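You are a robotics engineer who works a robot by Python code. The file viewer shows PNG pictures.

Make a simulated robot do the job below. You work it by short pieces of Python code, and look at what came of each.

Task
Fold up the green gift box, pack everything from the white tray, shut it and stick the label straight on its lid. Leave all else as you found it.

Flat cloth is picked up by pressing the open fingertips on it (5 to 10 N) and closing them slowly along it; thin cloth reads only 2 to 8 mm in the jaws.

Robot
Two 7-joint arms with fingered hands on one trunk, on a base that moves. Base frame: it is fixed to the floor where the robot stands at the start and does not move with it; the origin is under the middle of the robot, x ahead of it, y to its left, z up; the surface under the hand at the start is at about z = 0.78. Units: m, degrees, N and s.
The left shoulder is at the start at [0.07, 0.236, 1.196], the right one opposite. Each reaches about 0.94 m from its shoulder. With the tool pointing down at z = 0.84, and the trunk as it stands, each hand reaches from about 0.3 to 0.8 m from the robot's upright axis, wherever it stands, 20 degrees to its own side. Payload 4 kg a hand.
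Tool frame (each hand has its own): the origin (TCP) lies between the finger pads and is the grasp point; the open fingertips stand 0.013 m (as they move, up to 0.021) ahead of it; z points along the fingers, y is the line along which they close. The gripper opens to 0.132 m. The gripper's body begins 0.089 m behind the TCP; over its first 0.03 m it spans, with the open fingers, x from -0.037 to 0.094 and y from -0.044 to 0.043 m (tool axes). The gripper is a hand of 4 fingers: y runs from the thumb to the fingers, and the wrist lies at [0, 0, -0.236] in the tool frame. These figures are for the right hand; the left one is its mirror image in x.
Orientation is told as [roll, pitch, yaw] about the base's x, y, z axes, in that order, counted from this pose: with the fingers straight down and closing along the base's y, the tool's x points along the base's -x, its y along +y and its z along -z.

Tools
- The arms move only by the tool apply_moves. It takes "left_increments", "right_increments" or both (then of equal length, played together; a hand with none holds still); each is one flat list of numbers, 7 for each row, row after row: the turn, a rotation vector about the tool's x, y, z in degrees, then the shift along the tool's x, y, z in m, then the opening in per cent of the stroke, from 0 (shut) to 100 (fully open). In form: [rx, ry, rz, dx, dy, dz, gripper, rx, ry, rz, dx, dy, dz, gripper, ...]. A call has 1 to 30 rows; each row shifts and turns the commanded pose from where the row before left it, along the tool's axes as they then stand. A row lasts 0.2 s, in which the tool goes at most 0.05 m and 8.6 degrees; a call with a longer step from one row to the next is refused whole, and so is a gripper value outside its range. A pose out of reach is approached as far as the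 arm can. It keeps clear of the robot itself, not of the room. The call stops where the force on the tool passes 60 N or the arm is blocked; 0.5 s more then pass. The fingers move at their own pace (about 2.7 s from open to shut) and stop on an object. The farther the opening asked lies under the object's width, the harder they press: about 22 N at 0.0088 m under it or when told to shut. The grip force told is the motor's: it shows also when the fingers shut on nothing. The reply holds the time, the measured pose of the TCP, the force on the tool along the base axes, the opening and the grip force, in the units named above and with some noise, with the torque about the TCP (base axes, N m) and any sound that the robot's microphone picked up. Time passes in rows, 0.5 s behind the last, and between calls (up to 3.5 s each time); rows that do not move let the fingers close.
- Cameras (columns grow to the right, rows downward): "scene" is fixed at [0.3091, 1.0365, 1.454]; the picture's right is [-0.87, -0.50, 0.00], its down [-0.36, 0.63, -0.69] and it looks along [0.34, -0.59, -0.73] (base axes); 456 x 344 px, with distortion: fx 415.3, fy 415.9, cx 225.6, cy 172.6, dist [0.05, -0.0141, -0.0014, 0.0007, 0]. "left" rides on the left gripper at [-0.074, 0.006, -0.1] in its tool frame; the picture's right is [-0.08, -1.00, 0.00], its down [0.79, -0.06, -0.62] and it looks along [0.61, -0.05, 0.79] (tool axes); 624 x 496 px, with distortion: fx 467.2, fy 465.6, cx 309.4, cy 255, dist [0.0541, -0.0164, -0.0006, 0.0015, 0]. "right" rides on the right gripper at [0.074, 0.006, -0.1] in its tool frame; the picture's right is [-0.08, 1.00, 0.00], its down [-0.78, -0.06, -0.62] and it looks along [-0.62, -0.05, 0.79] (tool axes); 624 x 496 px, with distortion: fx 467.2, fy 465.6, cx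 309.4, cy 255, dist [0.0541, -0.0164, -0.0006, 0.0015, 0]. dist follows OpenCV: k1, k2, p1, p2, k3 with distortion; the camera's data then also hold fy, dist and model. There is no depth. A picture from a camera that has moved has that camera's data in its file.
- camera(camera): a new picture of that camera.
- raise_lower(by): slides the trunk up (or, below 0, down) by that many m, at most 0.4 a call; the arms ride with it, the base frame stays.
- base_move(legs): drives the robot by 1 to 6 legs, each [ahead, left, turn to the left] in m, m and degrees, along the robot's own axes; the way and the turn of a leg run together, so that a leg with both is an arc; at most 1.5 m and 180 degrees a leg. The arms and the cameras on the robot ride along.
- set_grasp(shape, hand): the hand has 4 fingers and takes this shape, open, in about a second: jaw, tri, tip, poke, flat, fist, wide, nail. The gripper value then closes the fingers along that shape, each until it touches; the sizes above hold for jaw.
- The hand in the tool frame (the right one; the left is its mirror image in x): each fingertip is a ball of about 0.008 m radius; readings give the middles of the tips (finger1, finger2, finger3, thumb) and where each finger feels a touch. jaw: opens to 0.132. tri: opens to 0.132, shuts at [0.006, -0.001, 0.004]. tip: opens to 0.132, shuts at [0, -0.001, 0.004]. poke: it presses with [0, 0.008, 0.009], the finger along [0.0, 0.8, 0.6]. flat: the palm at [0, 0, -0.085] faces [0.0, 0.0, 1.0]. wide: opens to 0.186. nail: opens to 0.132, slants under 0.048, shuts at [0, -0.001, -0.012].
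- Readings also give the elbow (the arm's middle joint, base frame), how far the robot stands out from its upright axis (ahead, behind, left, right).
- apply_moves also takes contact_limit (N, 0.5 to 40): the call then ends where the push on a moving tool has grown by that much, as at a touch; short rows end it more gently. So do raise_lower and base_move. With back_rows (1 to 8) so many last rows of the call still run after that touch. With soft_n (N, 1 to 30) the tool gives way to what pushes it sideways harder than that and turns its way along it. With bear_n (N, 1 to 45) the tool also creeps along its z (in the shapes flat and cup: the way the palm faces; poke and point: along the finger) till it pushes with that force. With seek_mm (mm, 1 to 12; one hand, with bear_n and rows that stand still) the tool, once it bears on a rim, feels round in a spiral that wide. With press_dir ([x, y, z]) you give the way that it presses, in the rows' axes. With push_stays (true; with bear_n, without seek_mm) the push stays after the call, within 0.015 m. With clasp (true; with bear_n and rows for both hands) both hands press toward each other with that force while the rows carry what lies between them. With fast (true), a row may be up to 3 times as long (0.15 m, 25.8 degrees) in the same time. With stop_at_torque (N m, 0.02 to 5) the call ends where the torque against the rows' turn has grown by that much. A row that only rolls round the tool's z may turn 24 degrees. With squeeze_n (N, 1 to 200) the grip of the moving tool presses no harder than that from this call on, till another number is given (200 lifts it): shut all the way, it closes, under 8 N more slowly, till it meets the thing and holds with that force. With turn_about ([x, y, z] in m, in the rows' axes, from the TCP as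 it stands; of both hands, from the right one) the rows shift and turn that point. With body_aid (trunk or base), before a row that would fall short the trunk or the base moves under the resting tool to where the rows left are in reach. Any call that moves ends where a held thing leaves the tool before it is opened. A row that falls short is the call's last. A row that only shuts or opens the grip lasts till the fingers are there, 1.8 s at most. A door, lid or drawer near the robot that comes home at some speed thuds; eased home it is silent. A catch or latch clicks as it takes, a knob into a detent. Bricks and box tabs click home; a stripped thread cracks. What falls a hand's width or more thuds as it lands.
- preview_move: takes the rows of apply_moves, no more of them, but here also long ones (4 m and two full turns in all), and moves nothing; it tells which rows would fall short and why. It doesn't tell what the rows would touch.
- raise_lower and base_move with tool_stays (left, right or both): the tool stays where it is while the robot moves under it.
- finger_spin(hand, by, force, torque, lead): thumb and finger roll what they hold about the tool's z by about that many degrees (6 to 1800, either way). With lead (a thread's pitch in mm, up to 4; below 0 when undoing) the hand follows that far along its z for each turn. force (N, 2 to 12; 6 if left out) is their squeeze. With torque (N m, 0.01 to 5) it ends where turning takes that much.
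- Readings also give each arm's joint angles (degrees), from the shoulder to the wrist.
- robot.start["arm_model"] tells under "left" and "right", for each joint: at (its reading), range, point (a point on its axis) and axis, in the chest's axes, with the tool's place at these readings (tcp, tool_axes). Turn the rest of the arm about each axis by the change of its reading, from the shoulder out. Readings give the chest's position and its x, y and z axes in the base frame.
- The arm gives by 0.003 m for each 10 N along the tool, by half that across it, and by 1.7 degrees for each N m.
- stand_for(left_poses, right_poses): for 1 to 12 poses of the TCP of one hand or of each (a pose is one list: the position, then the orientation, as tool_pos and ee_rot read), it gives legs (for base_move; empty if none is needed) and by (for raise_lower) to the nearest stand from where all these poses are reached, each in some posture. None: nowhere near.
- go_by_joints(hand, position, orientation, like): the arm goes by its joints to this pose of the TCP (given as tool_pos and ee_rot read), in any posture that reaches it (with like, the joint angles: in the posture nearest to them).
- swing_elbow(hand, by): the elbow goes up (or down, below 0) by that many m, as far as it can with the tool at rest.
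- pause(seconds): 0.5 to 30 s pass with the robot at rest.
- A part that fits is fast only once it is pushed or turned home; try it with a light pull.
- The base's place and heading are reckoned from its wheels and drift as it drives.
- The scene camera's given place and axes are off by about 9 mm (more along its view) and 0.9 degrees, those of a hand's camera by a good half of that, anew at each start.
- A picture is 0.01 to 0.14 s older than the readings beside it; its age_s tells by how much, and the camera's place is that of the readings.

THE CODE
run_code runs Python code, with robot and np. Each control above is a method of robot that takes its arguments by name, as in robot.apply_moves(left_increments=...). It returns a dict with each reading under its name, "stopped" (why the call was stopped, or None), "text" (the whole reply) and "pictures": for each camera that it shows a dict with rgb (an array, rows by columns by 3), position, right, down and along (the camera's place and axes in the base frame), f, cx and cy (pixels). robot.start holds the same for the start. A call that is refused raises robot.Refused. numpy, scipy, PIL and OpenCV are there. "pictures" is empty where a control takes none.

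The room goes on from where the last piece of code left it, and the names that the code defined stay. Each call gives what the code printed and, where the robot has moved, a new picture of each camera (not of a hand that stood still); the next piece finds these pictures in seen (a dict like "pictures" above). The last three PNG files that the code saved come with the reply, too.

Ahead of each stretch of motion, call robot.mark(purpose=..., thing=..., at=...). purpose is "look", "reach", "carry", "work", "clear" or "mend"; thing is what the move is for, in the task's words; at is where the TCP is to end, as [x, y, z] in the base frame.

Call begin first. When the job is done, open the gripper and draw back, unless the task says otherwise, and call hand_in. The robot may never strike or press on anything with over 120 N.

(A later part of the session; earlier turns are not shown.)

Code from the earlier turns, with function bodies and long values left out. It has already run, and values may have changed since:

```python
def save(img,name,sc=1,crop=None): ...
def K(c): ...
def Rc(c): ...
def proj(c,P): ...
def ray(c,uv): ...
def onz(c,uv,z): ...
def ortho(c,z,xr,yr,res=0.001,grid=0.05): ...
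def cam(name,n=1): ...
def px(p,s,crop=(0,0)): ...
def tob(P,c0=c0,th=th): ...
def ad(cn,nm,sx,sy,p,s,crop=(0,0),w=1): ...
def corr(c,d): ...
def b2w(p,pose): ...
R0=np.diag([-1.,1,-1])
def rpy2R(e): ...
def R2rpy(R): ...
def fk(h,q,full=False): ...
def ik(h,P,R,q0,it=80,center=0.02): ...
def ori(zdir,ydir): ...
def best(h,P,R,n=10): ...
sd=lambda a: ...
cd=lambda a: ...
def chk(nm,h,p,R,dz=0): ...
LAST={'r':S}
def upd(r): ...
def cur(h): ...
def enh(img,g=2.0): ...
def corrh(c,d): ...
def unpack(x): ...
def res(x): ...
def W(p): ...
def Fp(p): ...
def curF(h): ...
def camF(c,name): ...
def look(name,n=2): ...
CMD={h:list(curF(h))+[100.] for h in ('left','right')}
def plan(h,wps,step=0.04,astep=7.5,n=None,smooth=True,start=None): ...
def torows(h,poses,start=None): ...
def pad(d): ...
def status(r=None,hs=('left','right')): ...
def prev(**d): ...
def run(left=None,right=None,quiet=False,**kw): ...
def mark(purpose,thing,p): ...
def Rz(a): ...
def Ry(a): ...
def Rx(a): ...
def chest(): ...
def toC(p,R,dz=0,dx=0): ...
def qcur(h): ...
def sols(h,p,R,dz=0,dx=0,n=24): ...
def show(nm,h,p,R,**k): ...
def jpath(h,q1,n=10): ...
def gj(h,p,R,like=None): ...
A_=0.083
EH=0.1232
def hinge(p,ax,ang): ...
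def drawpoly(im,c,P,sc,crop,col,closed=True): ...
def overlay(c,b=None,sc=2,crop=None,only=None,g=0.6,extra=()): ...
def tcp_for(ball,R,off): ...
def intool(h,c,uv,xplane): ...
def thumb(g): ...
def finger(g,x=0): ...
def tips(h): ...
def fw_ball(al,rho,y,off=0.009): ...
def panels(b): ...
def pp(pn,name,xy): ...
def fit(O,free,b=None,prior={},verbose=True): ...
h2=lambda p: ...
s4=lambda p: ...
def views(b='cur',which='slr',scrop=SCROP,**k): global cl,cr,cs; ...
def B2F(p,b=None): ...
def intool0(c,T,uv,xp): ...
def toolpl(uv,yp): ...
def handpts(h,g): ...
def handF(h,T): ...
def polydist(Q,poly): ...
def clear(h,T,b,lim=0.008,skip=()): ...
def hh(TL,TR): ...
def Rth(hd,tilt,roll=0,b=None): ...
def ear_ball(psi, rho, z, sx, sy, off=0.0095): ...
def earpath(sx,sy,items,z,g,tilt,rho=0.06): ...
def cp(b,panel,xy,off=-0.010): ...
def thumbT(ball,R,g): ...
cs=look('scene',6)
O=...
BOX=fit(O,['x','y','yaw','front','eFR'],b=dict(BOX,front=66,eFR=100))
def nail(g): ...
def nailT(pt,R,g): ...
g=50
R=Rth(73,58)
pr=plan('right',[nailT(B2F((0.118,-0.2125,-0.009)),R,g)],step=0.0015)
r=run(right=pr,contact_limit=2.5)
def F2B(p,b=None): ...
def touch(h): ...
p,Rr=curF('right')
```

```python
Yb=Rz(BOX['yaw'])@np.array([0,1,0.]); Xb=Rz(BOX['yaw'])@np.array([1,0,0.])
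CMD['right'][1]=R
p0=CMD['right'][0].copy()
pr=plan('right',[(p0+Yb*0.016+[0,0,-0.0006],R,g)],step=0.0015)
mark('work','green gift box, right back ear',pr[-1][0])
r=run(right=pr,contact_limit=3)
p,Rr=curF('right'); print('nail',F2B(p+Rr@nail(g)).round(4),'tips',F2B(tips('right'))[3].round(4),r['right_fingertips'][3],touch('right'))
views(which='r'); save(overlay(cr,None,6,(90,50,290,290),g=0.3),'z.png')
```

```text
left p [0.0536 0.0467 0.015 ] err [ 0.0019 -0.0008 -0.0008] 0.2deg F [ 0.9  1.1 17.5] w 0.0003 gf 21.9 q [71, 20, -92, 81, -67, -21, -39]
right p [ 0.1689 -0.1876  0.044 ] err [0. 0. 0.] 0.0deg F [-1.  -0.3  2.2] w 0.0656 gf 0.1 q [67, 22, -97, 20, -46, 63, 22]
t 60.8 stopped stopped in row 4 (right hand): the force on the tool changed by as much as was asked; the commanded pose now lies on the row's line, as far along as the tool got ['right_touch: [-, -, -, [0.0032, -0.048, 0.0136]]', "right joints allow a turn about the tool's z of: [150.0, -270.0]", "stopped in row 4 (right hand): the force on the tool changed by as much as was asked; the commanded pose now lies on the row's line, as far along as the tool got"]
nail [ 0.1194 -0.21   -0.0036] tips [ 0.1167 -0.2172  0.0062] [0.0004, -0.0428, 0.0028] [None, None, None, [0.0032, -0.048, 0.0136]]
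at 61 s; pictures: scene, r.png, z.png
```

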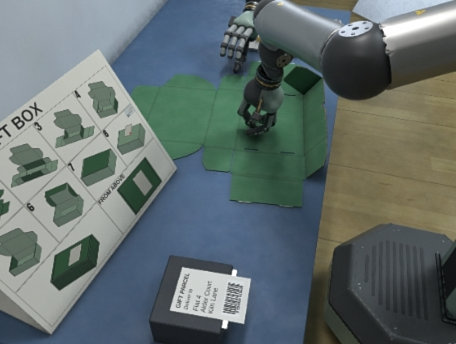

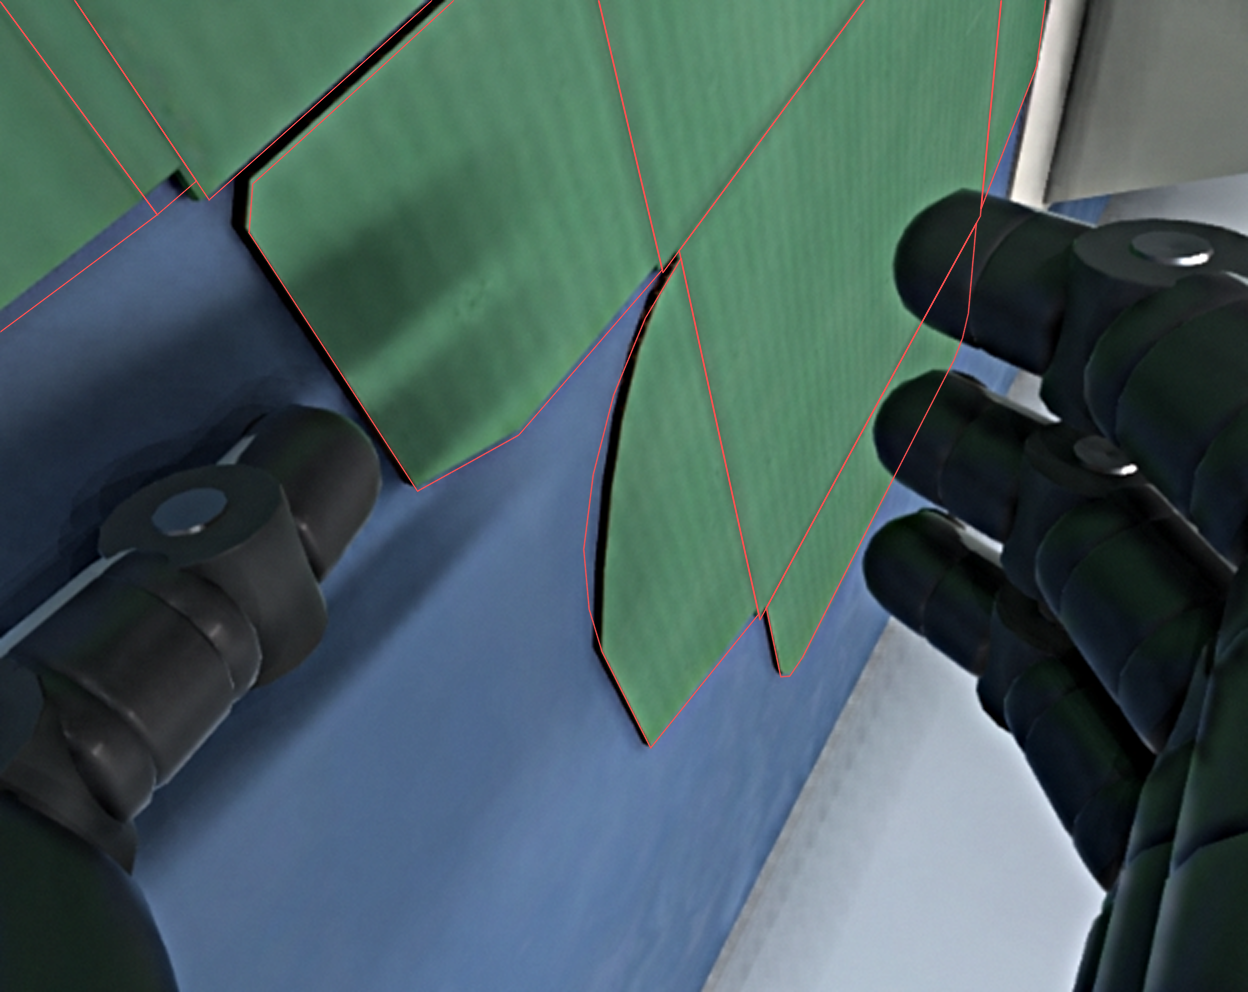

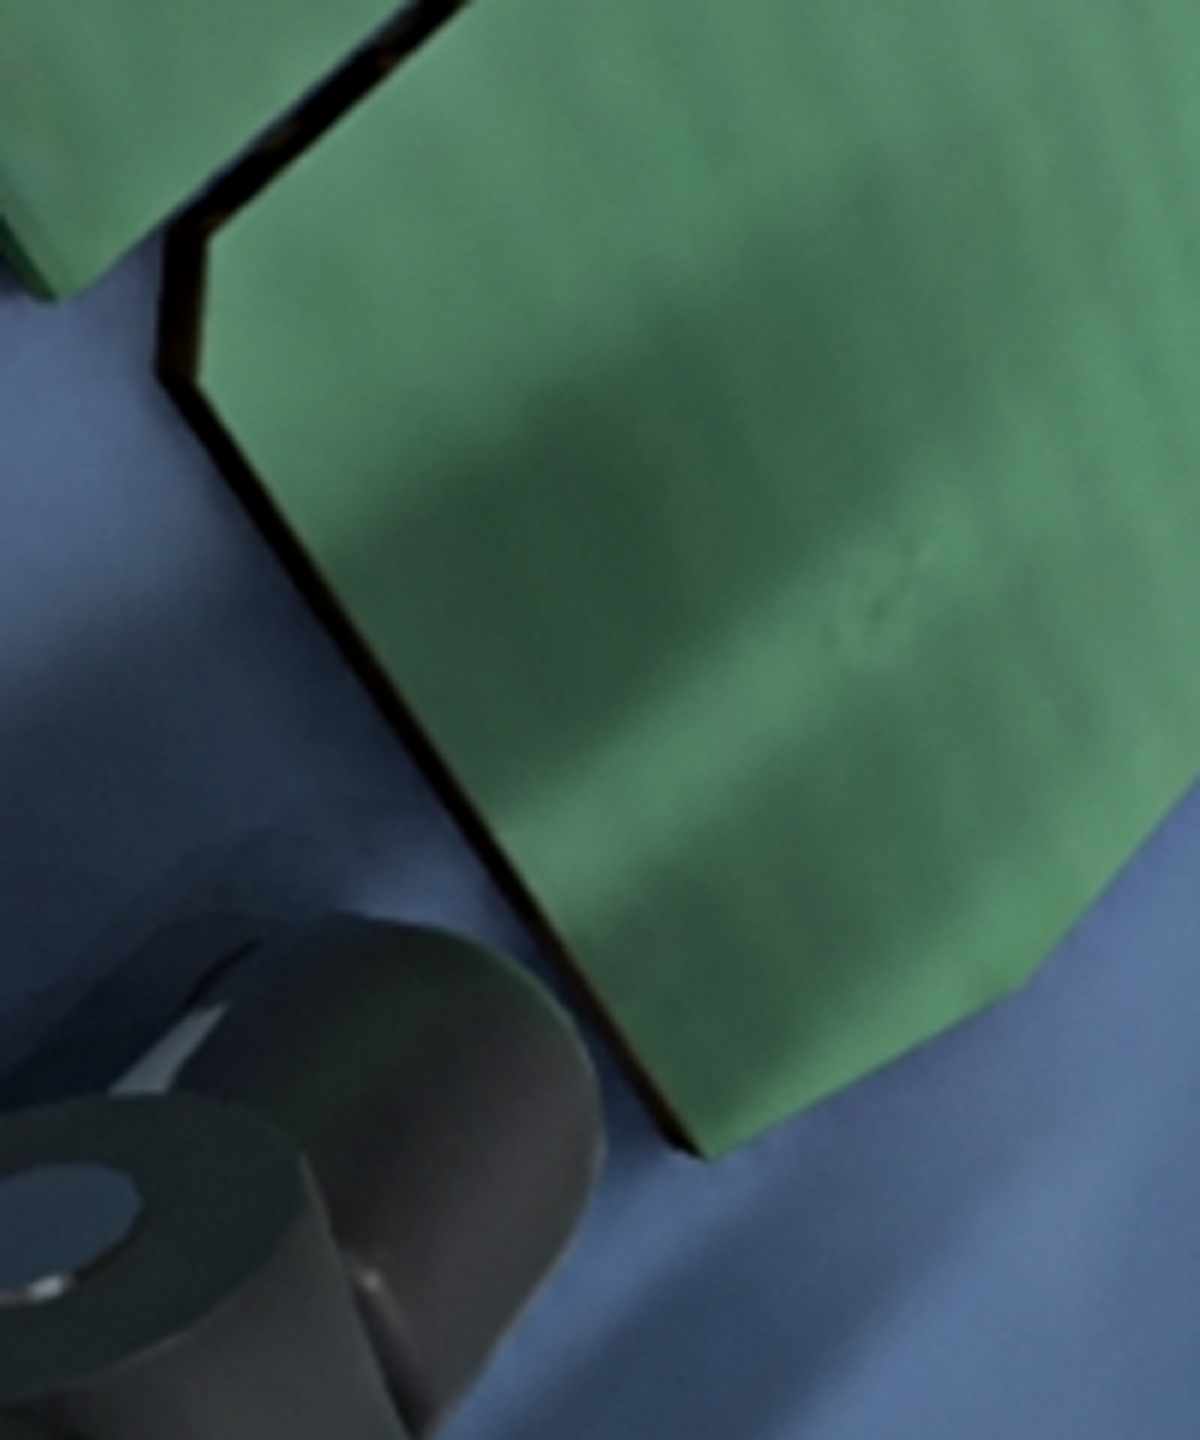

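```python
CMD['right'][1]=R
p0=CMD['right'][0].copy()
pr=plan('right',[(p0+Yb*0.012+[0,0,0.0004],R,g)],step=0.002); pr+=[pr[-1]]*3
r=run(right=pr,contact_limit=8)
p,Rr=curF('right'); print('nail',F2B(p+Rr@nail(g)).round(4),'tips',F2B(tips('right'))[3].round(4),r['right_fingertips'][3],touch('right'))
views(which='r'); save(overlay(cr,None,6,(90,120,290,360),g=0.3),'z.png')
```

```text
left p [0.0535 0.0467 0.015 ] err [ 0.0018 -0.0008 -0.0008] 0.2deg F [ 1.8  2.3 17.8] w 0.0003 gf 22.2 q [71, 20, -92, 80, -67, -21, -39]
right p [ 0.1673 -0.1784  0.0446] err [ 0.0002 -0.0027  0.0002] 0.7deg F [ 0.4 -3.4  6.1] w 0.0658 gf 0.0 q [67, 22, -94, 21, -48, 60, 19]
t 63.0 stopped None ['left_mean force: [1.34, 1.96, 17.48]', 'right_mean force: [0.41, -2.67, 5.25]', 'right_touch: [-, -, -, [0.0044, -0.0484, 0.0124]]', "right joints allow a turn about the tool's z of: [150.0, -280.0]"]
nail [ 0.1192 -0.201  -0.0029] tips [ 0.1165 -0.2081  0.0069] [0.0004, -0.0428, 0.0028] [None, None, None, [0.0044, -0.0484, 0.0124]]
at 63 s; pictures: scene, right, r.png, z.png
```

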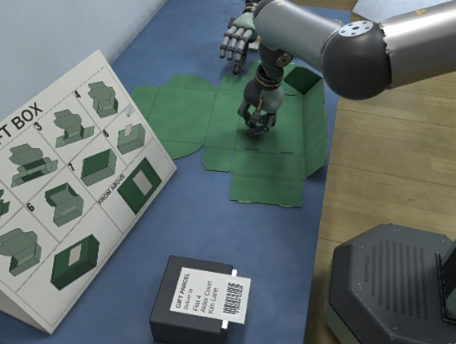

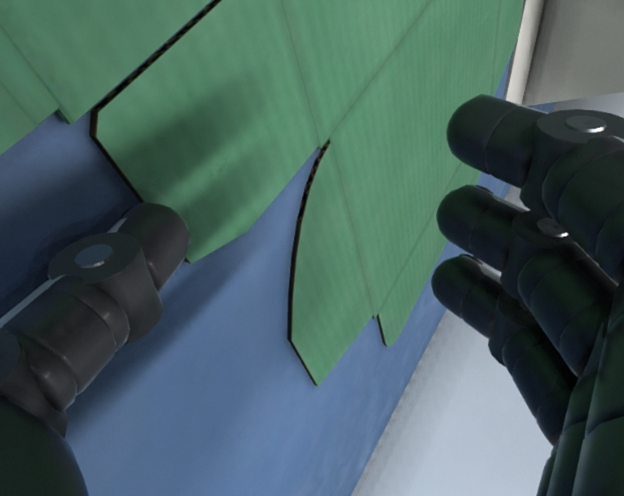

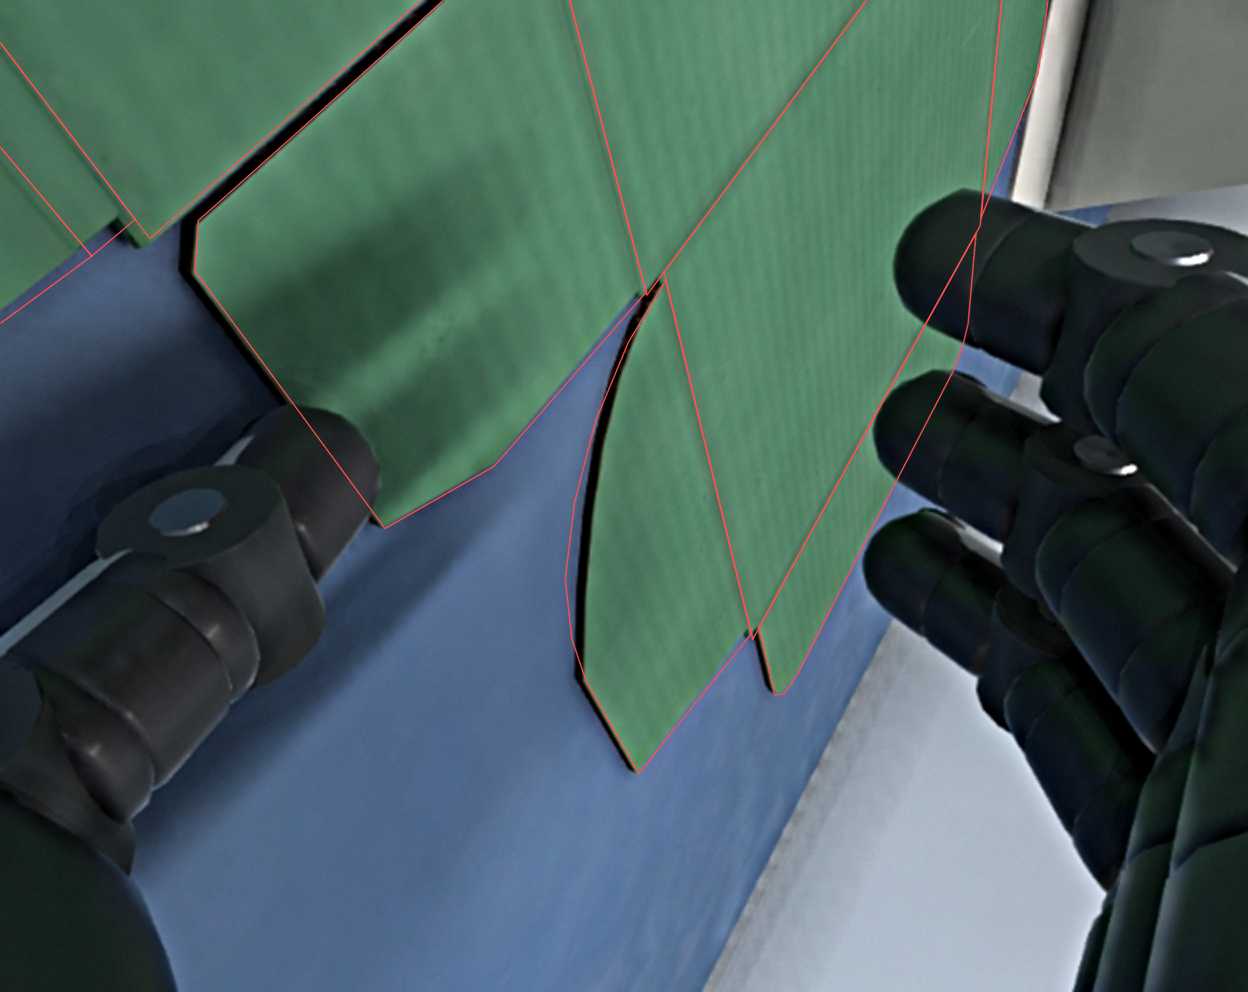

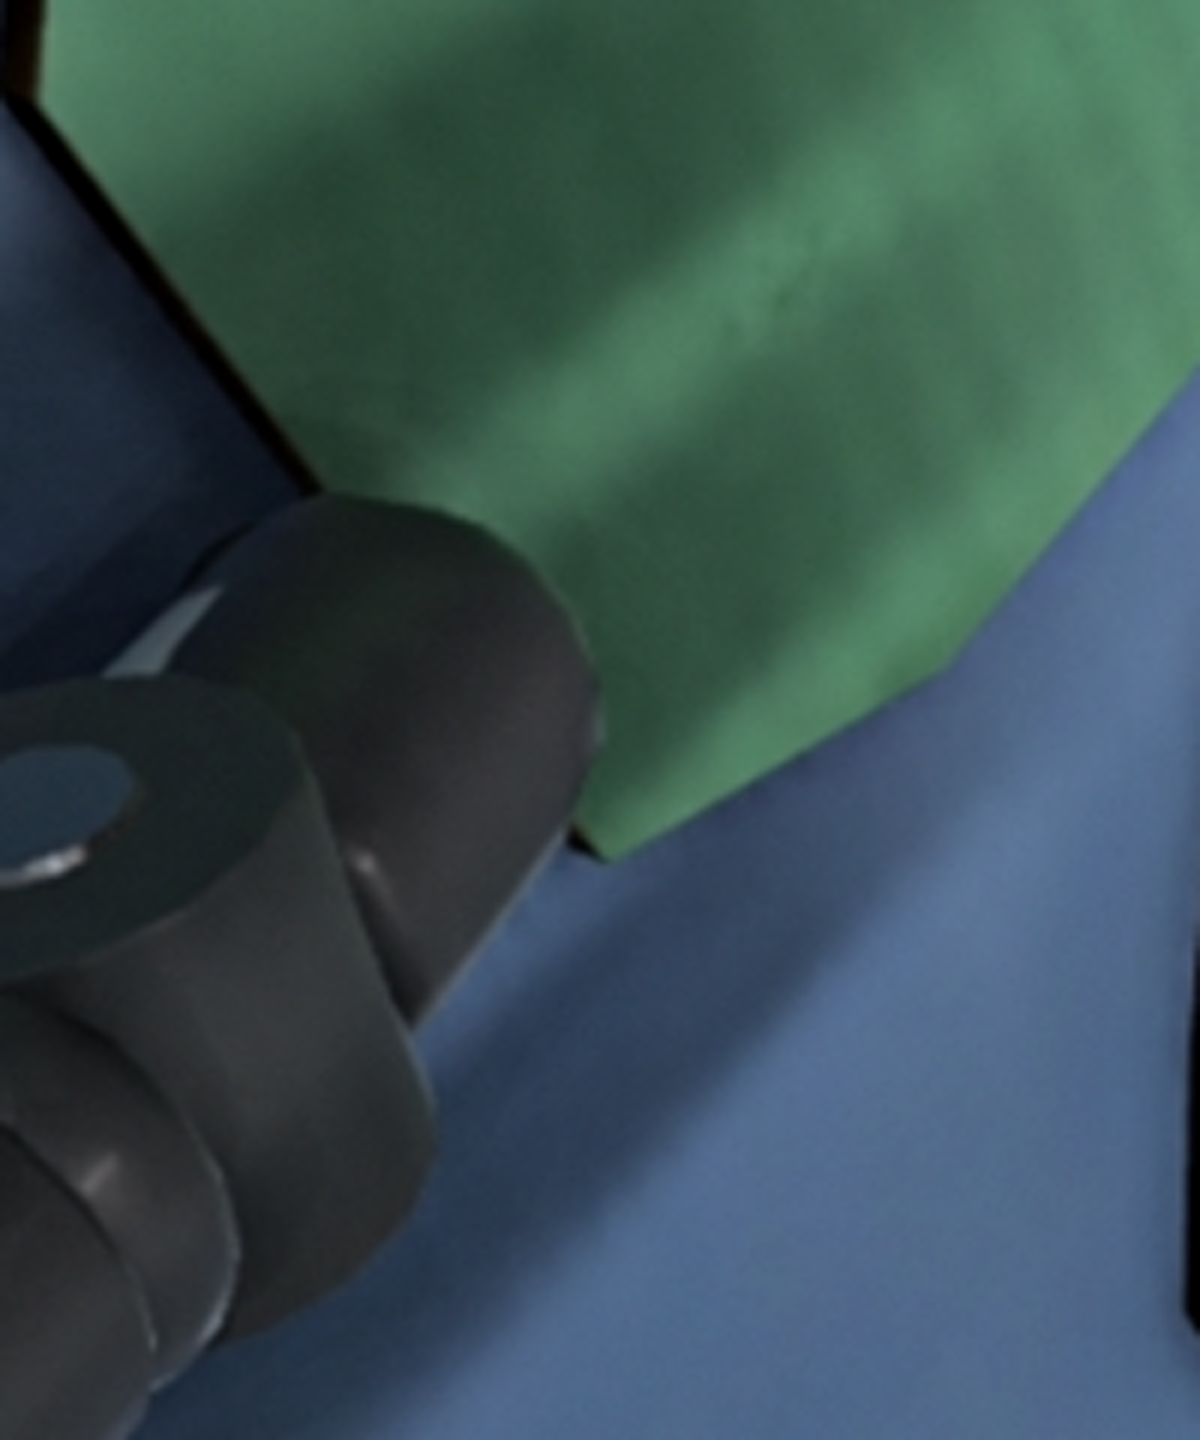

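```python
p0=CMD['right'][0].copy()
pr=plan('right',[(p0+Yb*0.003,R,g)],n=2)
pr+=plan('right',[(p0+Yb*0.0035+[0,0,0.005],R,g),(p0+Yb*0.005+[0,0,0.015],R,g)],n=5,start=pr[-1]); pr+=[pr[-1]]*3
r=run(right=pr)
p,Rr=curF('right'); print('nail',F2B(p+Rr@nail(g)).round(4),'tips',F2B(tips('right'))[3].round(4),r['right_fingertips'][3],touch('right'))
views(which='r'); save(overlay(cr,None,6,(90,120,290,360),g=0.3),'z.png')
```

```text
left p [0.0536 0.0467 0.015 ] err [ 0.0019 -0.0008 -0.0008] 0.3deg F [ 0.8  3.  18. ] w 0.0003 gf 21.7 q [71, 21, -92, 81, -67, -21, -39]
right p [ 0.1674 -0.176   0.056 ] err [ 0.001  -0.0052 -0.0034] 0.9deg F [ 0.5 -5.5  0.5] w 0.0661 gf 0.0 q [67, 24, -88, 25, -54, 54, 15]
t 65.3 stopped None ['left_mean force: [0.28, 3.09, 17.83]', 'right_mean force: [3.08, -4.86, 0.02]', 'right_touch: [-, -, -, [0.003, -0.0473, 0.0116]]', "right joints allow a turn about the tool's z of: [160.0, -290.0]"]
nail [ 0.1196 -0.1988  0.0086] tips [ 0.1176 -0.2053  0.0171] [-0.0001, -0.0435, 0.0042] [None, None, None, [0.003, -0.0473, 0.0116]]
at 65 s; pictures: scene, right, r.png, z.png
```

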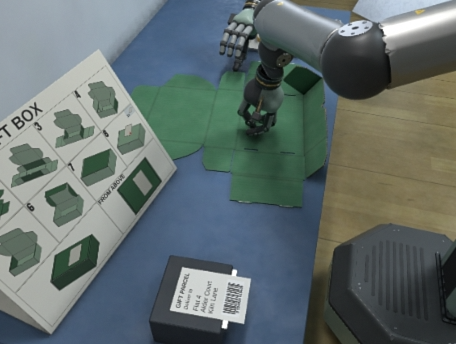

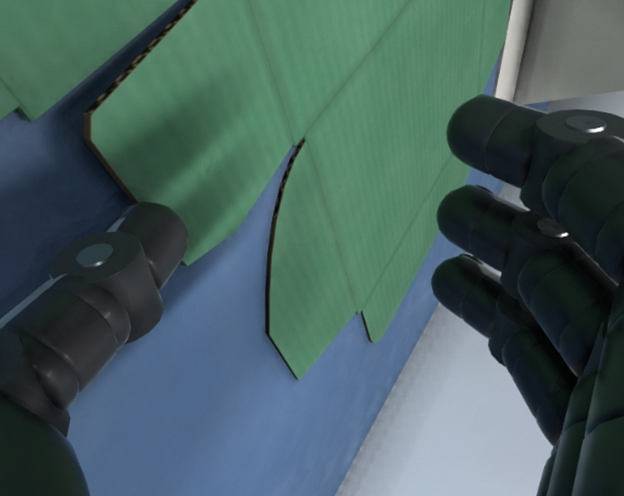

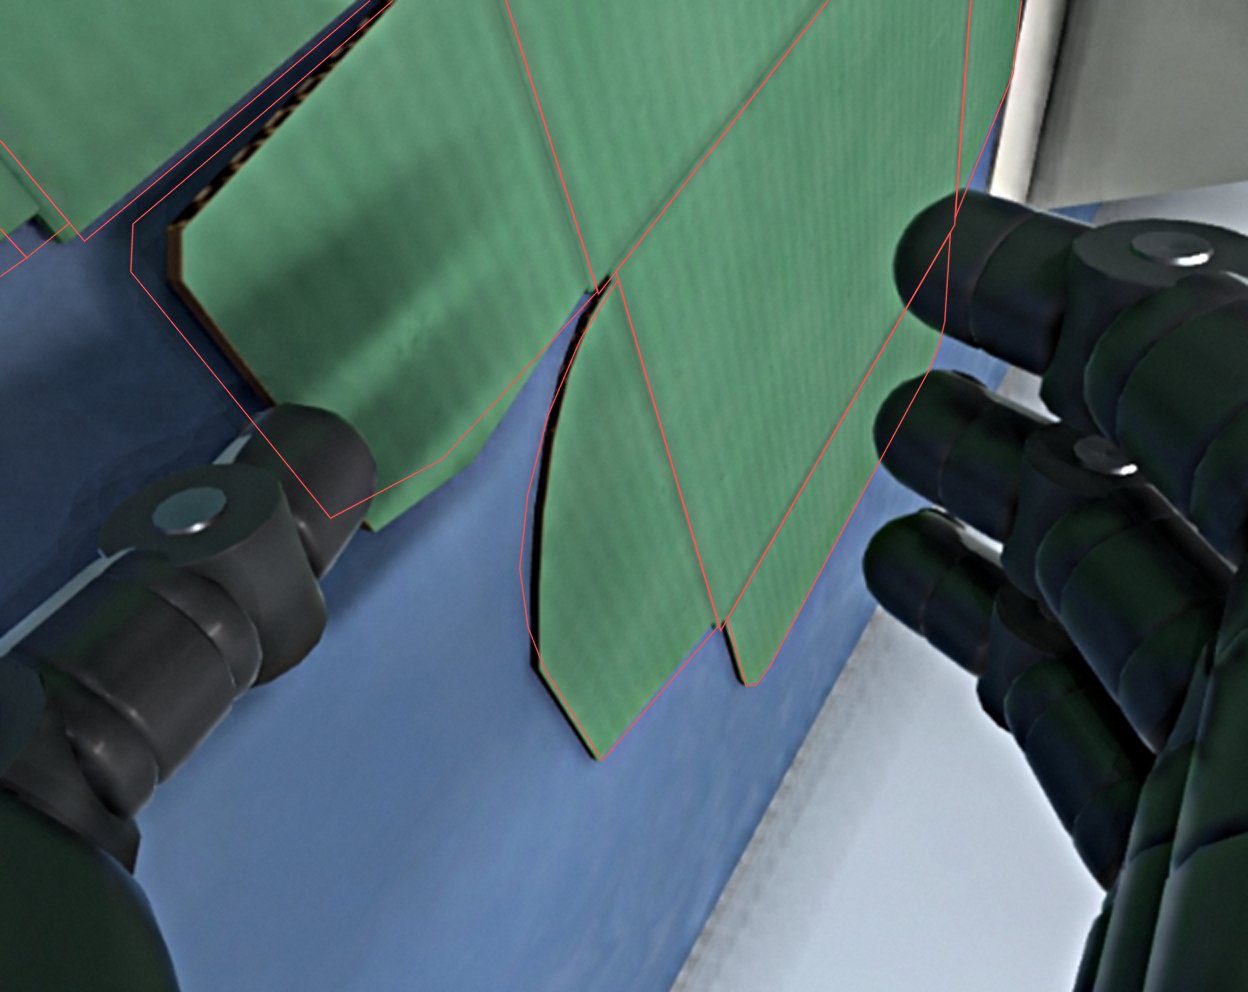

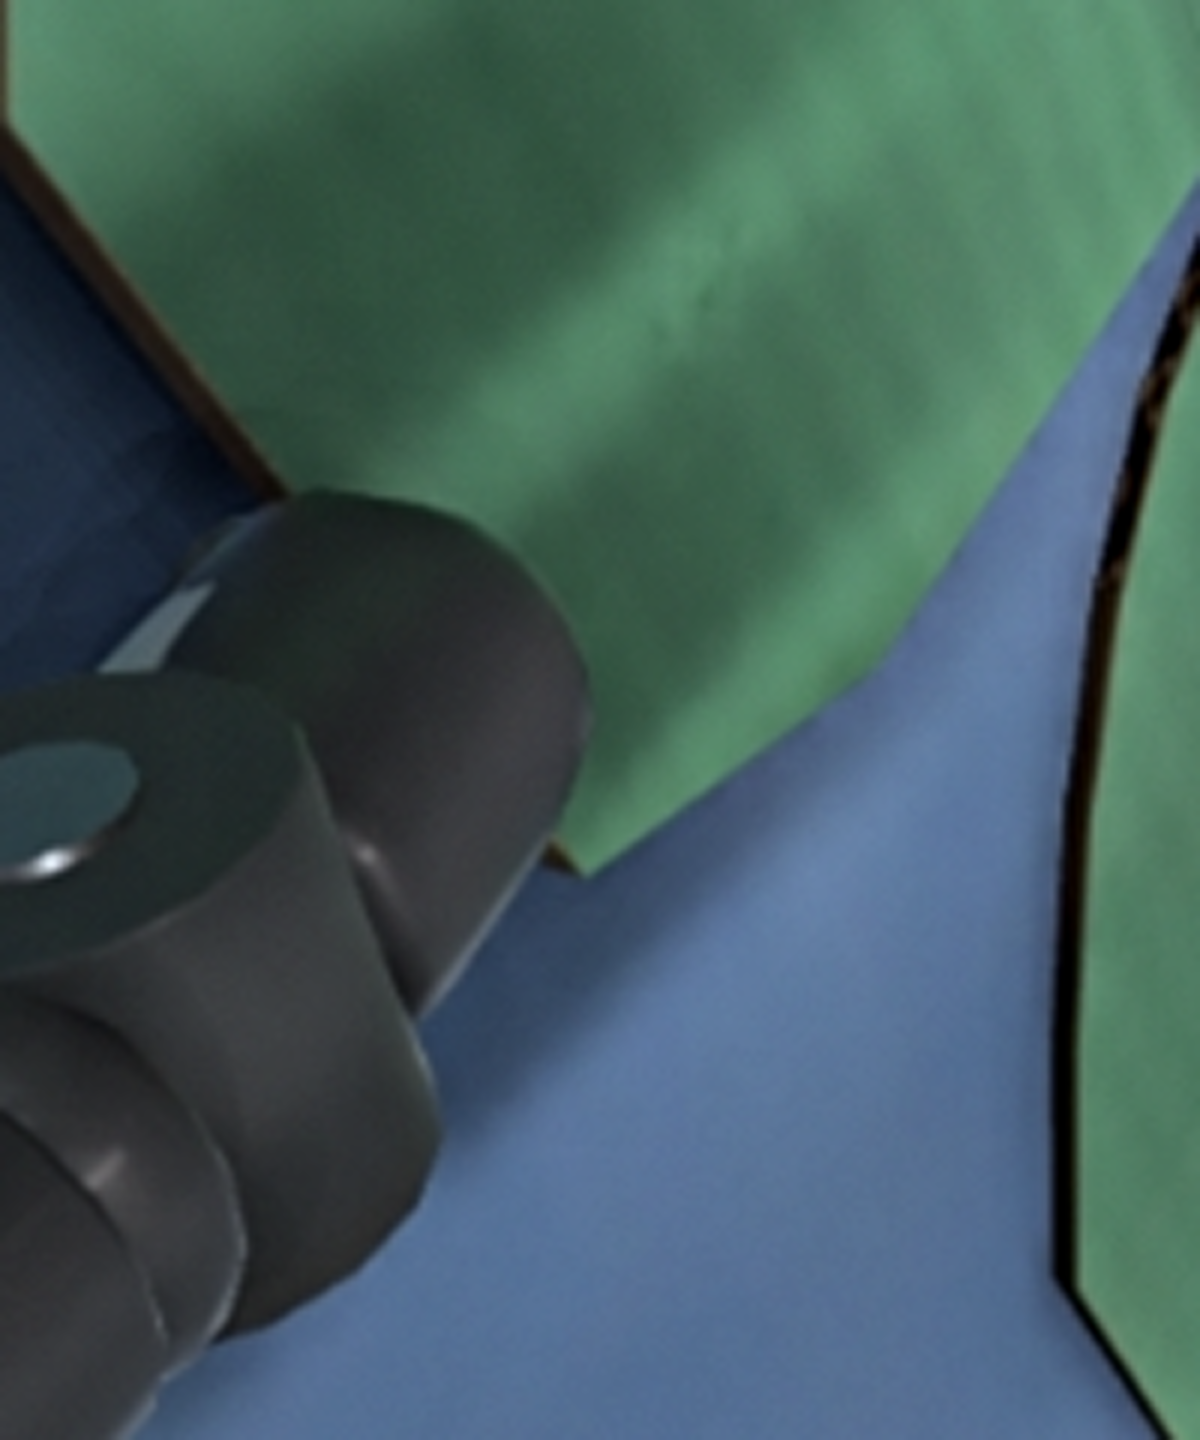

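```python
def earB_nail(psi,rho,x=0.119,off=0.002): return B2F((x,-EH-rho*cd(psi)-off*sd(psi),-0.001+rho*sd(psi)-off*cd(psi)))
print('cmd nail now',F2B(CMD['right'][0]+R@nail(g)))
items=[(20,0.0715,73,58),(35,0.072,73,58),(50,0.072,72,58),(65,0.072,72,57),(80,0.0715,71,55),(95,0.069,70,52),(112,0.065,70,48),(130,0.063,70,44),(147,0.062,70,40),(161,0.062,70,38)]
wps=[nailT(earB_nail(psi,rho)+[0,0,0.002],Rth(hd,ti),g) for psi,rho,hd,ti in items]
TL=(curF('left')[0],curF('left')[1],0)
for it,T in zip(items,wps): print(it[0],clear('right',T,dict(BOX,eBR=it[0])),hh(TL,T))
pr=plan('right',wps,step=0.009); pr+=[pr[-1]]*3
prev(right=pr)
r=run(right=pr)
p,Rr=curF('right'); print('nail',F2B(p+Rr@nail(g)).round(4),touch('right'))
views(dict(BOX,eBR=160),'sr')
```

```text
cmd nail now [ 0.11905743 -0.19288635  0.01184012]
20 ['eBR:thtip -2i'] palm-f1tip 170
35 ['eBR:thtip -3i'] palm-f1tip 162
50 ['eBR:thtip -3o'] palm-f1tip 151
65 ['eBR:thtip -2o'] palm-f1tip 136
80 ['eBR:thtip -1o'] palm-f1tip 119
95 ['eBR:thtip -1o'] palm-f1tip 100
112 ['eBR:thtip 2o'] palm-f1tip 81
130 ['eBR:thtip 4o'] palm-f1tip 66
147 ['eBR:thtip 6o'] palm-f1mid 57
161 ['eBR:thtip 6o'] thprox-f1tip 46
25 rows: every row is in reach
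right fingertips at the last pose, as now bent (base frame): [[0.74, 0.283, 0.867], [0.763, 0.284, 0.867], [0.786, 0.285, 0.868], [0.767, 0.217, 0.816]]
left p [0.0536 0.0467 0.015 ] err [ 0.0019 -0.0008 -0.0008] 0.3deg F [ 1.3  0.7 17.3] w 0.0003 gf 21.5 q [71, 20, -92, 80, -67, -21, -39]
right p [ 0.151  -0.0298  0.0646] err [-0.0006 -0.0004  0.0011] 0.4deg F [0.4 0.7 0.7] w 0.0654 gf 0.0 q [62, 21, -66, 56, -61, 2, 34]
t 71.2 stopped None ['left_mean force: [0.49, 1.43, 17.95]', 'right_mean force: [-0.18, -0.16, 0.51]', 'right_touch: [-, -, -, [0.0064, -0.0472, 0.0138]]', "right joints allow a turn about the tool's z of: [200.0, -260.0]"]
nail [ 0.1186 -0.0655  0.0241] [None, None, None, [0.0064, -0.0472, 0.0138]]
at 71 s; pictures: scene, right, s.png, r.png
```

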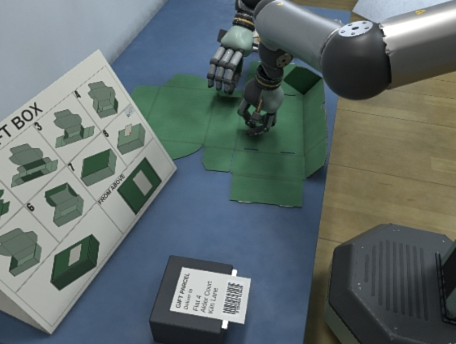

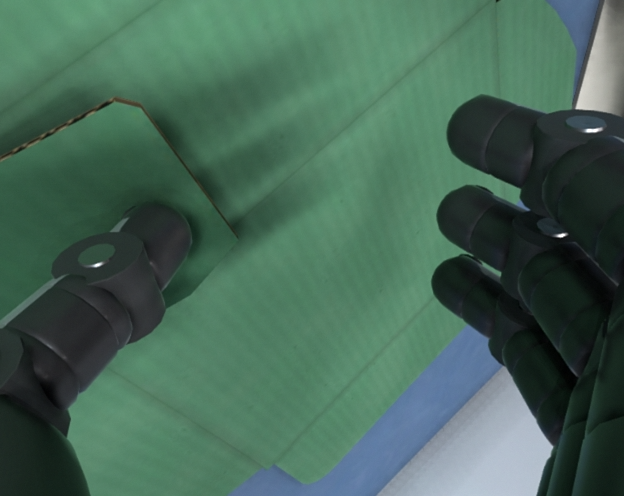

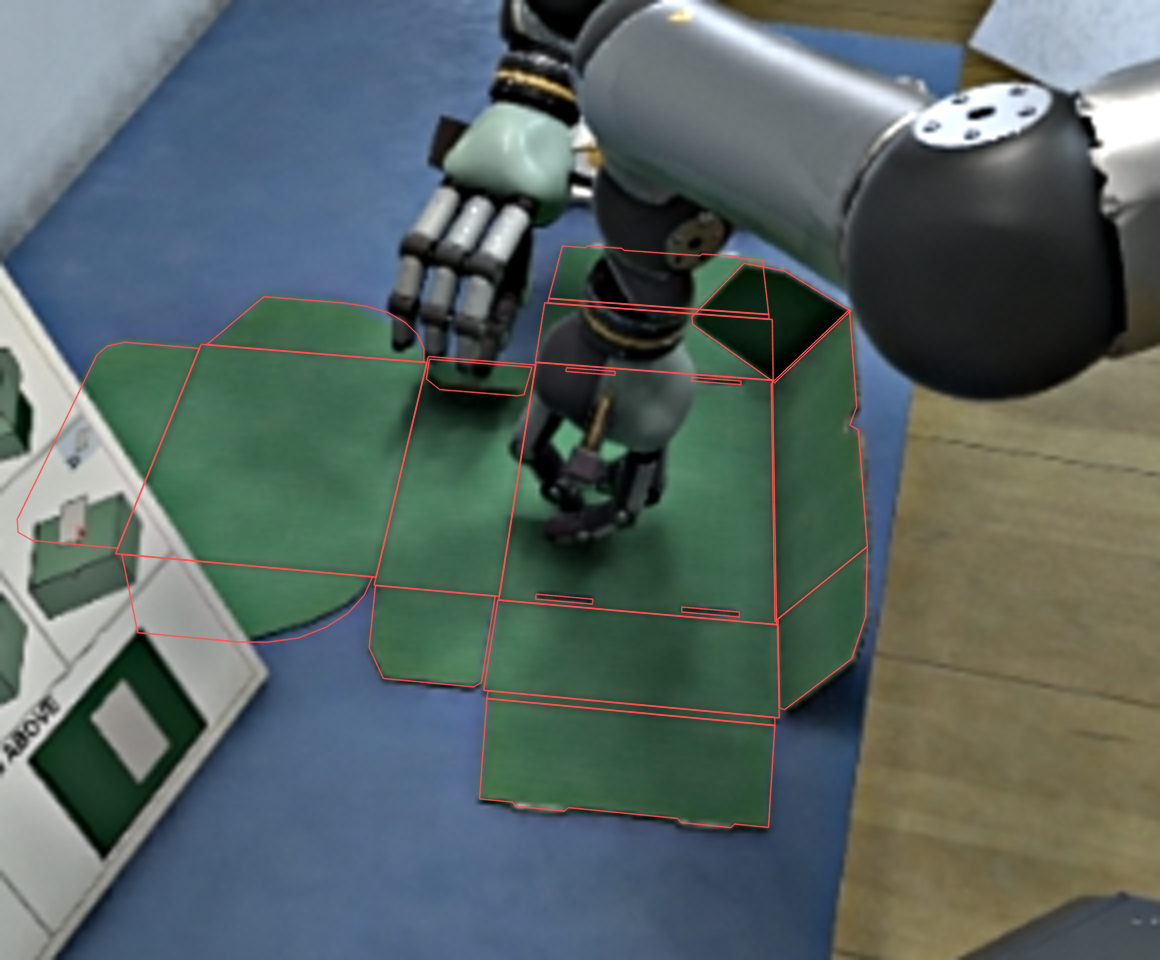

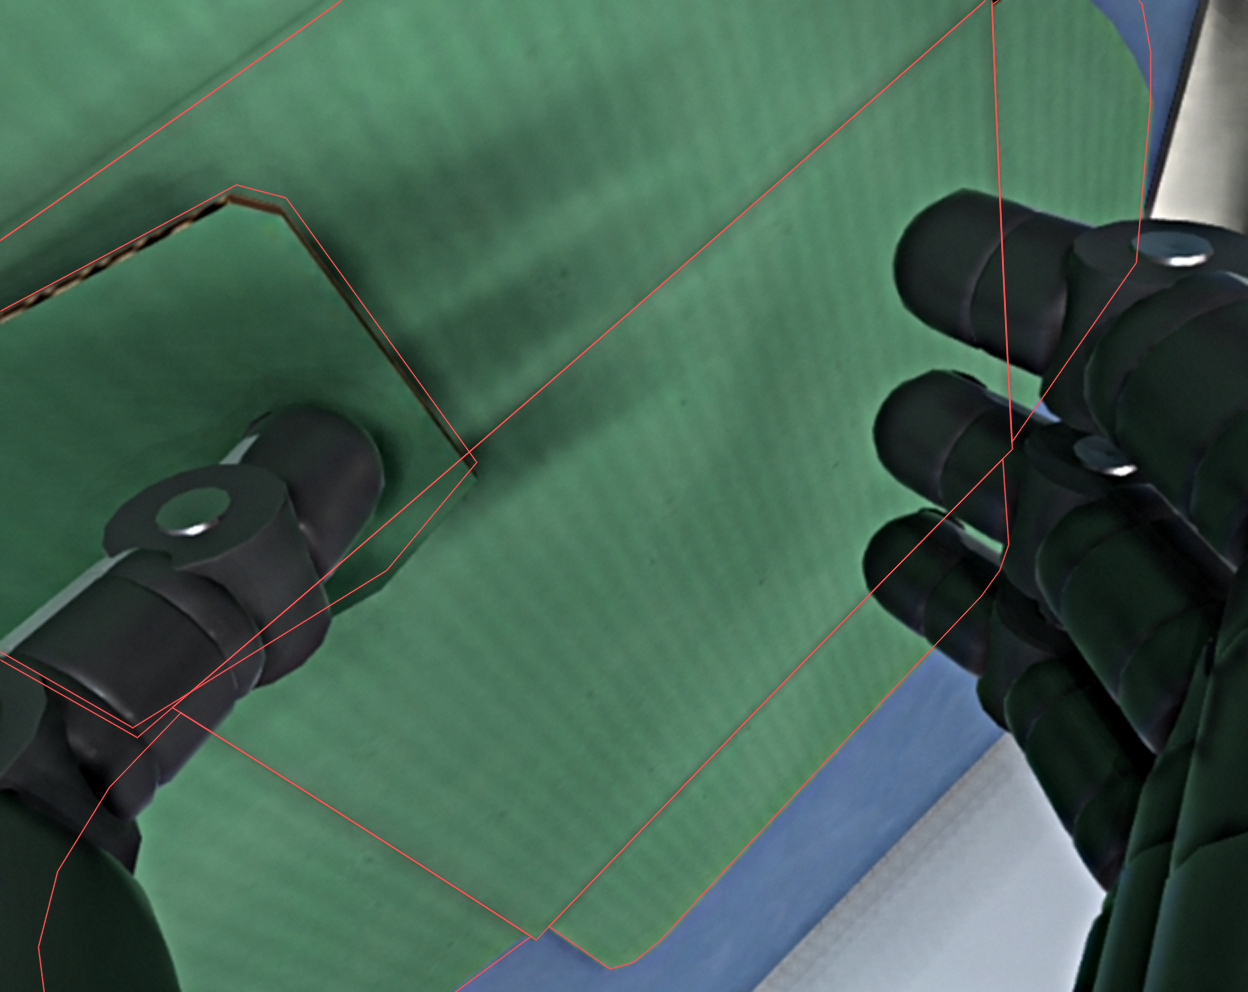

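```python
O=[(cr,'eBR',(0.0896,-0.202,-0.002),h2((281,214))),(cr,'eBR',(0.0855,-0.198,-0.002),h2((228,203))),(cr,'eBR',(0.1417,-0.202,-0.002),h2((473,475))),(cr,'lid',(0.1617,0.1157),h2((993,2))),(cr,'lid',(0.322,-0.1104),h2((549,929))),(cr,'base',((A_,-0.1),(A_,0.1)),h2((0,226))),(cr,'base',((A_,-0.1),(A_,0.1)),h2((325,0))),
(cs,'iL',(0.0767,0.2858),s4((478,797))),(cs,'iL',(-0.0767,0.2858),s4((766,827)))]
b=fit(O,['x','y','yaw','eBR'],b=dict(BOX,eBR=160))
BOX['eBR']=90
def RB(R): return Rz(BOX['yaw'])@R
RP=RB(Ry(-18)@R0)
def pinchT(al,g,tilt=18,dy=0):
    b=dict(BOX,back=al,eBR=90); c=cp(b,'eBR',(0.134,-EH-0.044),-0.001); R=RB(Ry(-tilt)@R0)
    return (tcp_for(c+Yb*dy,R,np.array([0,-0.001,0.0045])),R,g)
p0,R_,_=CMD['right']
pa=plan('right',[(p0+[0,0,-0.003],R_,g)],n=2)
wps=[nailT(earB_nail(140,0.058,0.124),Rth(75,34),g),nailT(earB_nail(112,0.054,0.13),RB(Ry(-12)@Rx(18)@R0),g),pinchT(0,42,14,0.012)]
pb=plan('right',wps,step=0.016,astep=6,start=pa[-1])
for T in pb[1::2]: print(clear('right',T,dict(BOX,eBR=90),skip=('eBR',)),hh(TL,T))
for al in (0,20,40,60,80,90):
    T=pinchT(al,2,14+al/12); print(al,clear('right',T,dict(BOX,back=al)),clear('left',TL,dict(BOX,back=al),skip=('base',)),hh(TL,T))
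pc=plan('right',[pinchT(al,2,14+al/12) for al in (0,20,40,60,82)],step=0.02,start=pb[-1])
prev(right=pa+pb+pc)
```

```text
{'x': 0.018, 'y': -0.0107, 'yaw': 8.4, 'eBR': 158.1} res [1.  1.9 3.  1.8 1.7 1.6 1.  0.8 1. ]
[] palm-f1mid 57
[] palm-f1mid 49
[] palm-f1prox 49
[] palm-f1prox 66
0 ['eBR:thtip 1o'] ['table:f1tip 0'] palm-palm 105
20 ['eBR:thtip 1o'] ['table:f1tip 0'] palm-f1prox 99
40 ['eBR:thtip 1o'] ['table:f1tip 0'] sidebox-f1prox 93
60 ['eBR:f2tip 1i'] ['table:f1tip 0'] sidebox-f1prox 88
80 ['eBR:f1tip 1i'] ['back:thprox 3i', 'table:f1tip 0'] sidebox-f2prox 88
90 ['eBR:thtip 1o'] ['back:thprox -7i', 'lid:thprox -2i', 'table:f1tip 0'] sidebox-f2prox 89
17 rows: every row is in reach
right fingertips at the last pose, as now bent (base frame): [[0.687, 0.169, 0.828], [0.707, 0.177, 0.837], [0.726, 0.186, 0.845], [0.739, 0.101, 0.839]]
at 71 s; pictures: scene
```

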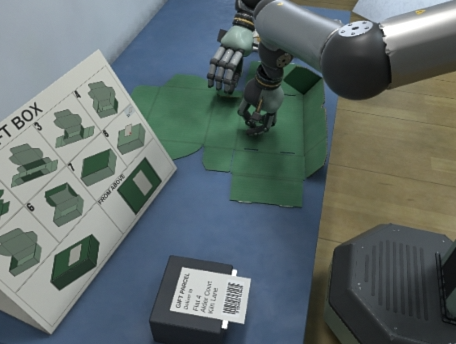

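```python
BOX.update(x=0.0184,y=-0.0102)
pa=plan('right',[(p0+[0,0,-0.004],R_,g)],n=2)+[(p0+[0,0,-0.004],R_,g)]
wps=[nailT(earB_nail(140,0.058,0.124),Rth(75,34),g),nailT(earB_nail(112,0.054,0.13),RB(Ry(-12)@Rx(18)@R0),g),pinchT(0,25,14,0.0)]
pb=plan('right',wps,step=0.016,astep=6,start=pa[-1])
run(right=pa)
mark('reach','green gift box, right back ear',pb[-1][0]); run(right=pb)
views(which='r')
```

```text
left p [0.0536 0.0467 0.015 ] err [ 0.0019 -0.0008 -0.0008] 0.3deg F [ 1.2  0.8 17.1] w 0.0003 gf 21.3 q [71, 20, -92, 80, -67, -21, -39]
right p [ 0.1504 -0.0289  0.0594] err [-0.0012  0.0005 -0.0001] 0.4deg F [-0.1  0.2  1.3] w 0.0659 gf 0.0 q [62, 21, -66, 55, -61, 2, 33]
t 71.9 stopped None ['right_touch: [-, -, -, [0.0058, -0.0478, 0.0137]]', "right joints allow a turn about the tool's z of: [200.0, -260.0]"]
left p [0.0536 0.0467 0.015 ] err [ 0.0019 -0.0008 -0.0008] 0.3deg F [ 0.7  1.3 18. ] w 0.0003 gf 22.0 q [71, 20, -92, 81, -67, -21, -39]
right p [ 0.1677 -0.1123  0.0487] err [ 0.     -0.0005  0.0013] 0.5deg F [ 0.1 -0.  -0.4] w 0.0332 gf 0.0 q [73, 17, -84, 58, -68, -22, 26]
t 74.4 stopped None ["right joints allow a turn about the tool's z of: [320.0, -230.0]"]
at 74 s; pictures: scene, right, r.png
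```

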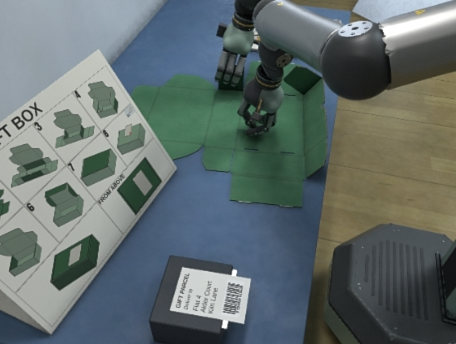

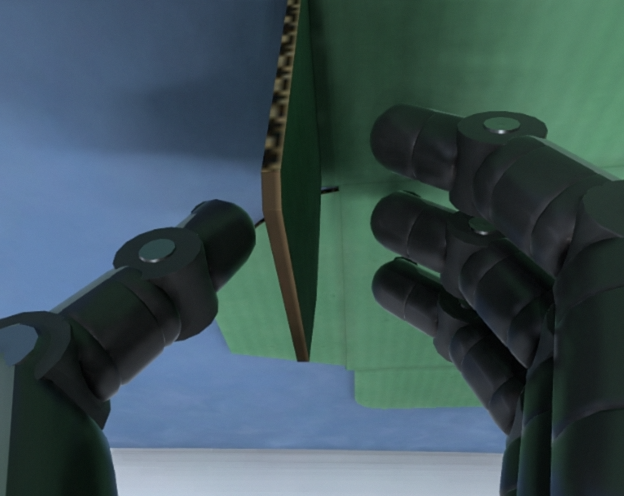

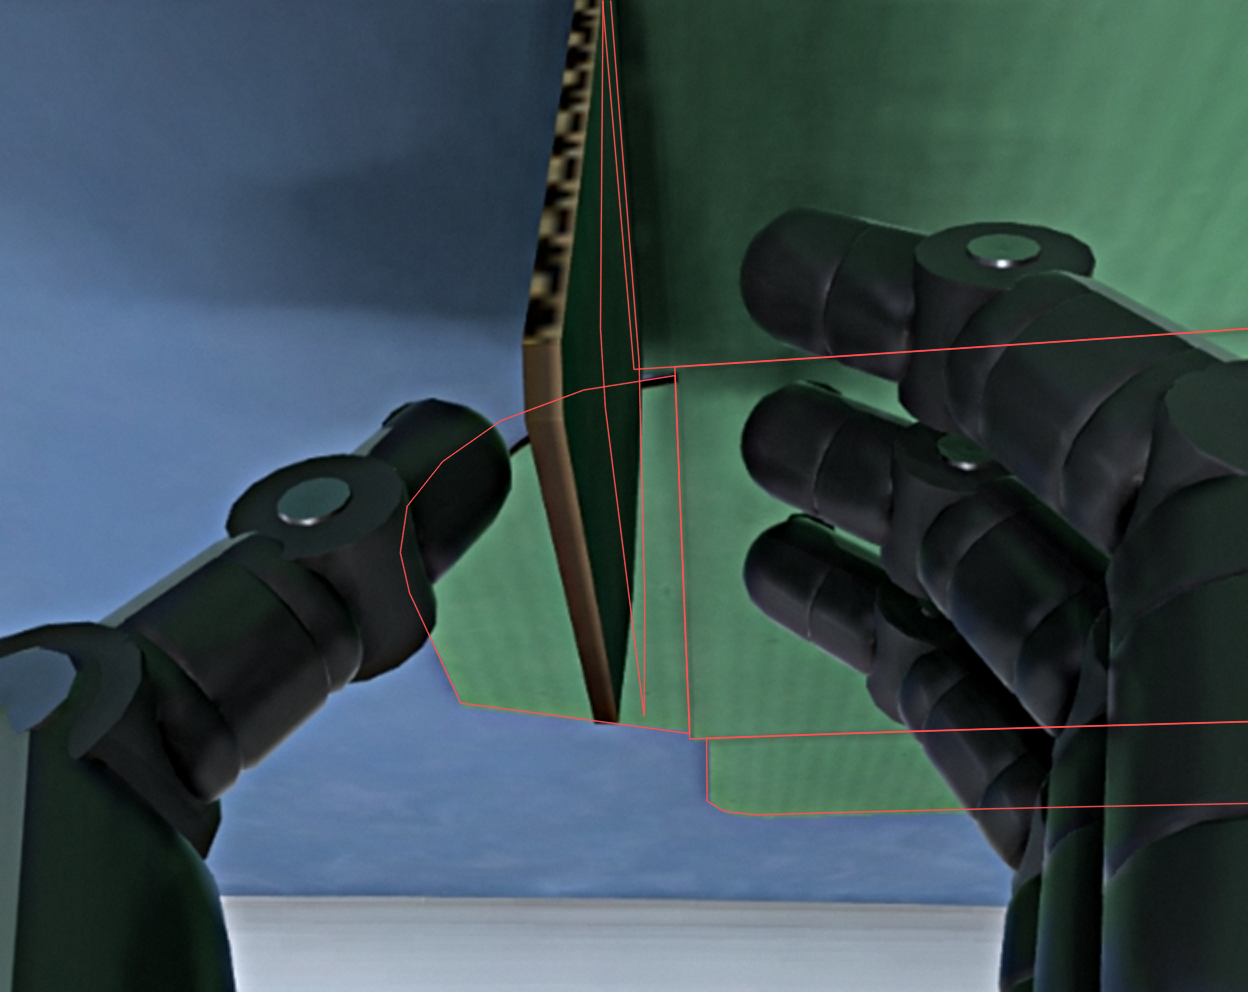

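```python
def pinchT(al,g,tilt=18,dy=0):
    b=dict(BOX,back=al,eBR=90); c=cp(b,'eBR',(0.129,-EH-0.044),-0.001); R=RB(Ry(-tilt)@R0)
    return (tcp_for(c+Yb*dy,R,np.array([0,-0.001,0.0045])),R,g)
pa=plan('right',[pinchT(0,0,14,-0.001)],n=2); pa+=[pa[-1]]
mark('reach','green gift box, right back ear',pa[-1][0])
r=run(right=pa,squeeze_n=9); print(r['right_fingertips'],touch('right'))
pc=plan('right',[pinchT(al,0,14+al/12,-0.001) for al in (15,30,45,60,78)],step=0.008); pc+=[pc[-1]]*3
mark('work','green gift box, back wall',pc[-1][0])
r=run(right=pc); print(r['right_fingertips'],touch('right'))
BOX['back']=78
views(which='sr',scrop=(130,0,420,240))
```

```text
left p [0.0535 0.0467 0.015 ] err [ 0.0018 -0.0008 -0.0008] 0.3deg F [ 0.6  0.9 17.2] w 0.0003 gf 21.8 q [71, 20, -92, 81, -67, -21, -39]
right p [ 0.1627 -0.1135  0.0479] err [-0.0001 -0.      0.0005] 0.5deg F [-0.  -0.1  0. ] w 0.0105 gf 0.1 q [72, 18, -84, 60, -69, -22, 28]
t 75.5 stopped None ["right joints allow a turn about the tool's z of: [320.0, -230.0]"]
[[0.0229, 0.0138, 0.005], [0.0, 0.0118, 0.0051], [-0.0229, 0.011, 0.0049], [0.0002, -0.0154, 0.003]] None
left p [0.0494 0.0476 0.0152] err [-0.0024  0.0001 -0.0006] 0.3deg F [-7.2 -0.1 17.7] w 0.0003 gf 22.2 q [71, 21, -91, 81, -68, -20, -39]
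right p [ 0.0857 -0.1257  0.063 ] err [ 0.0019 -0.0006  0.0056] 1.2deg F [7.5 0.1 7.3] w 0.0 gf 8.6 q [68, 32, -83, 92, -69, -34, 43]
t 78.8 stopped None ['left_mean force: [-7.04, -1.48, 18.42]', 'left_touch: [-, [-0.0028, 0.0072, 0.0084], -, -]', 'right_mean force: [7.57, 1.94, 7.19]', 'right_touch: [[0.0232, 0.0042, 0.0045], [0.0007, -0.0005, 0.0053], [-0.0227, -0.0036, 0.004], [-0.0013, -0.0031, 0.0047]]', "right joints allow a turn about the tool's z of: [140.0, -240.0]"]
[[0.0225, 0.0097, 0.0049], [0.0007, 0.0059, 0.006], [-0.0236, 0.0025, 0.005], [0.0003, -0.01, 0.0036]] [[0.0232, 0.0042, 0.0045], [0.0007, -0.0005, 0.0053], [-0.0227, -0.0036, 0.004], [-0.0013, -0.0031, 0.0047]]
at 79 s; pictures: scene, right, left, s.png, r.png
```

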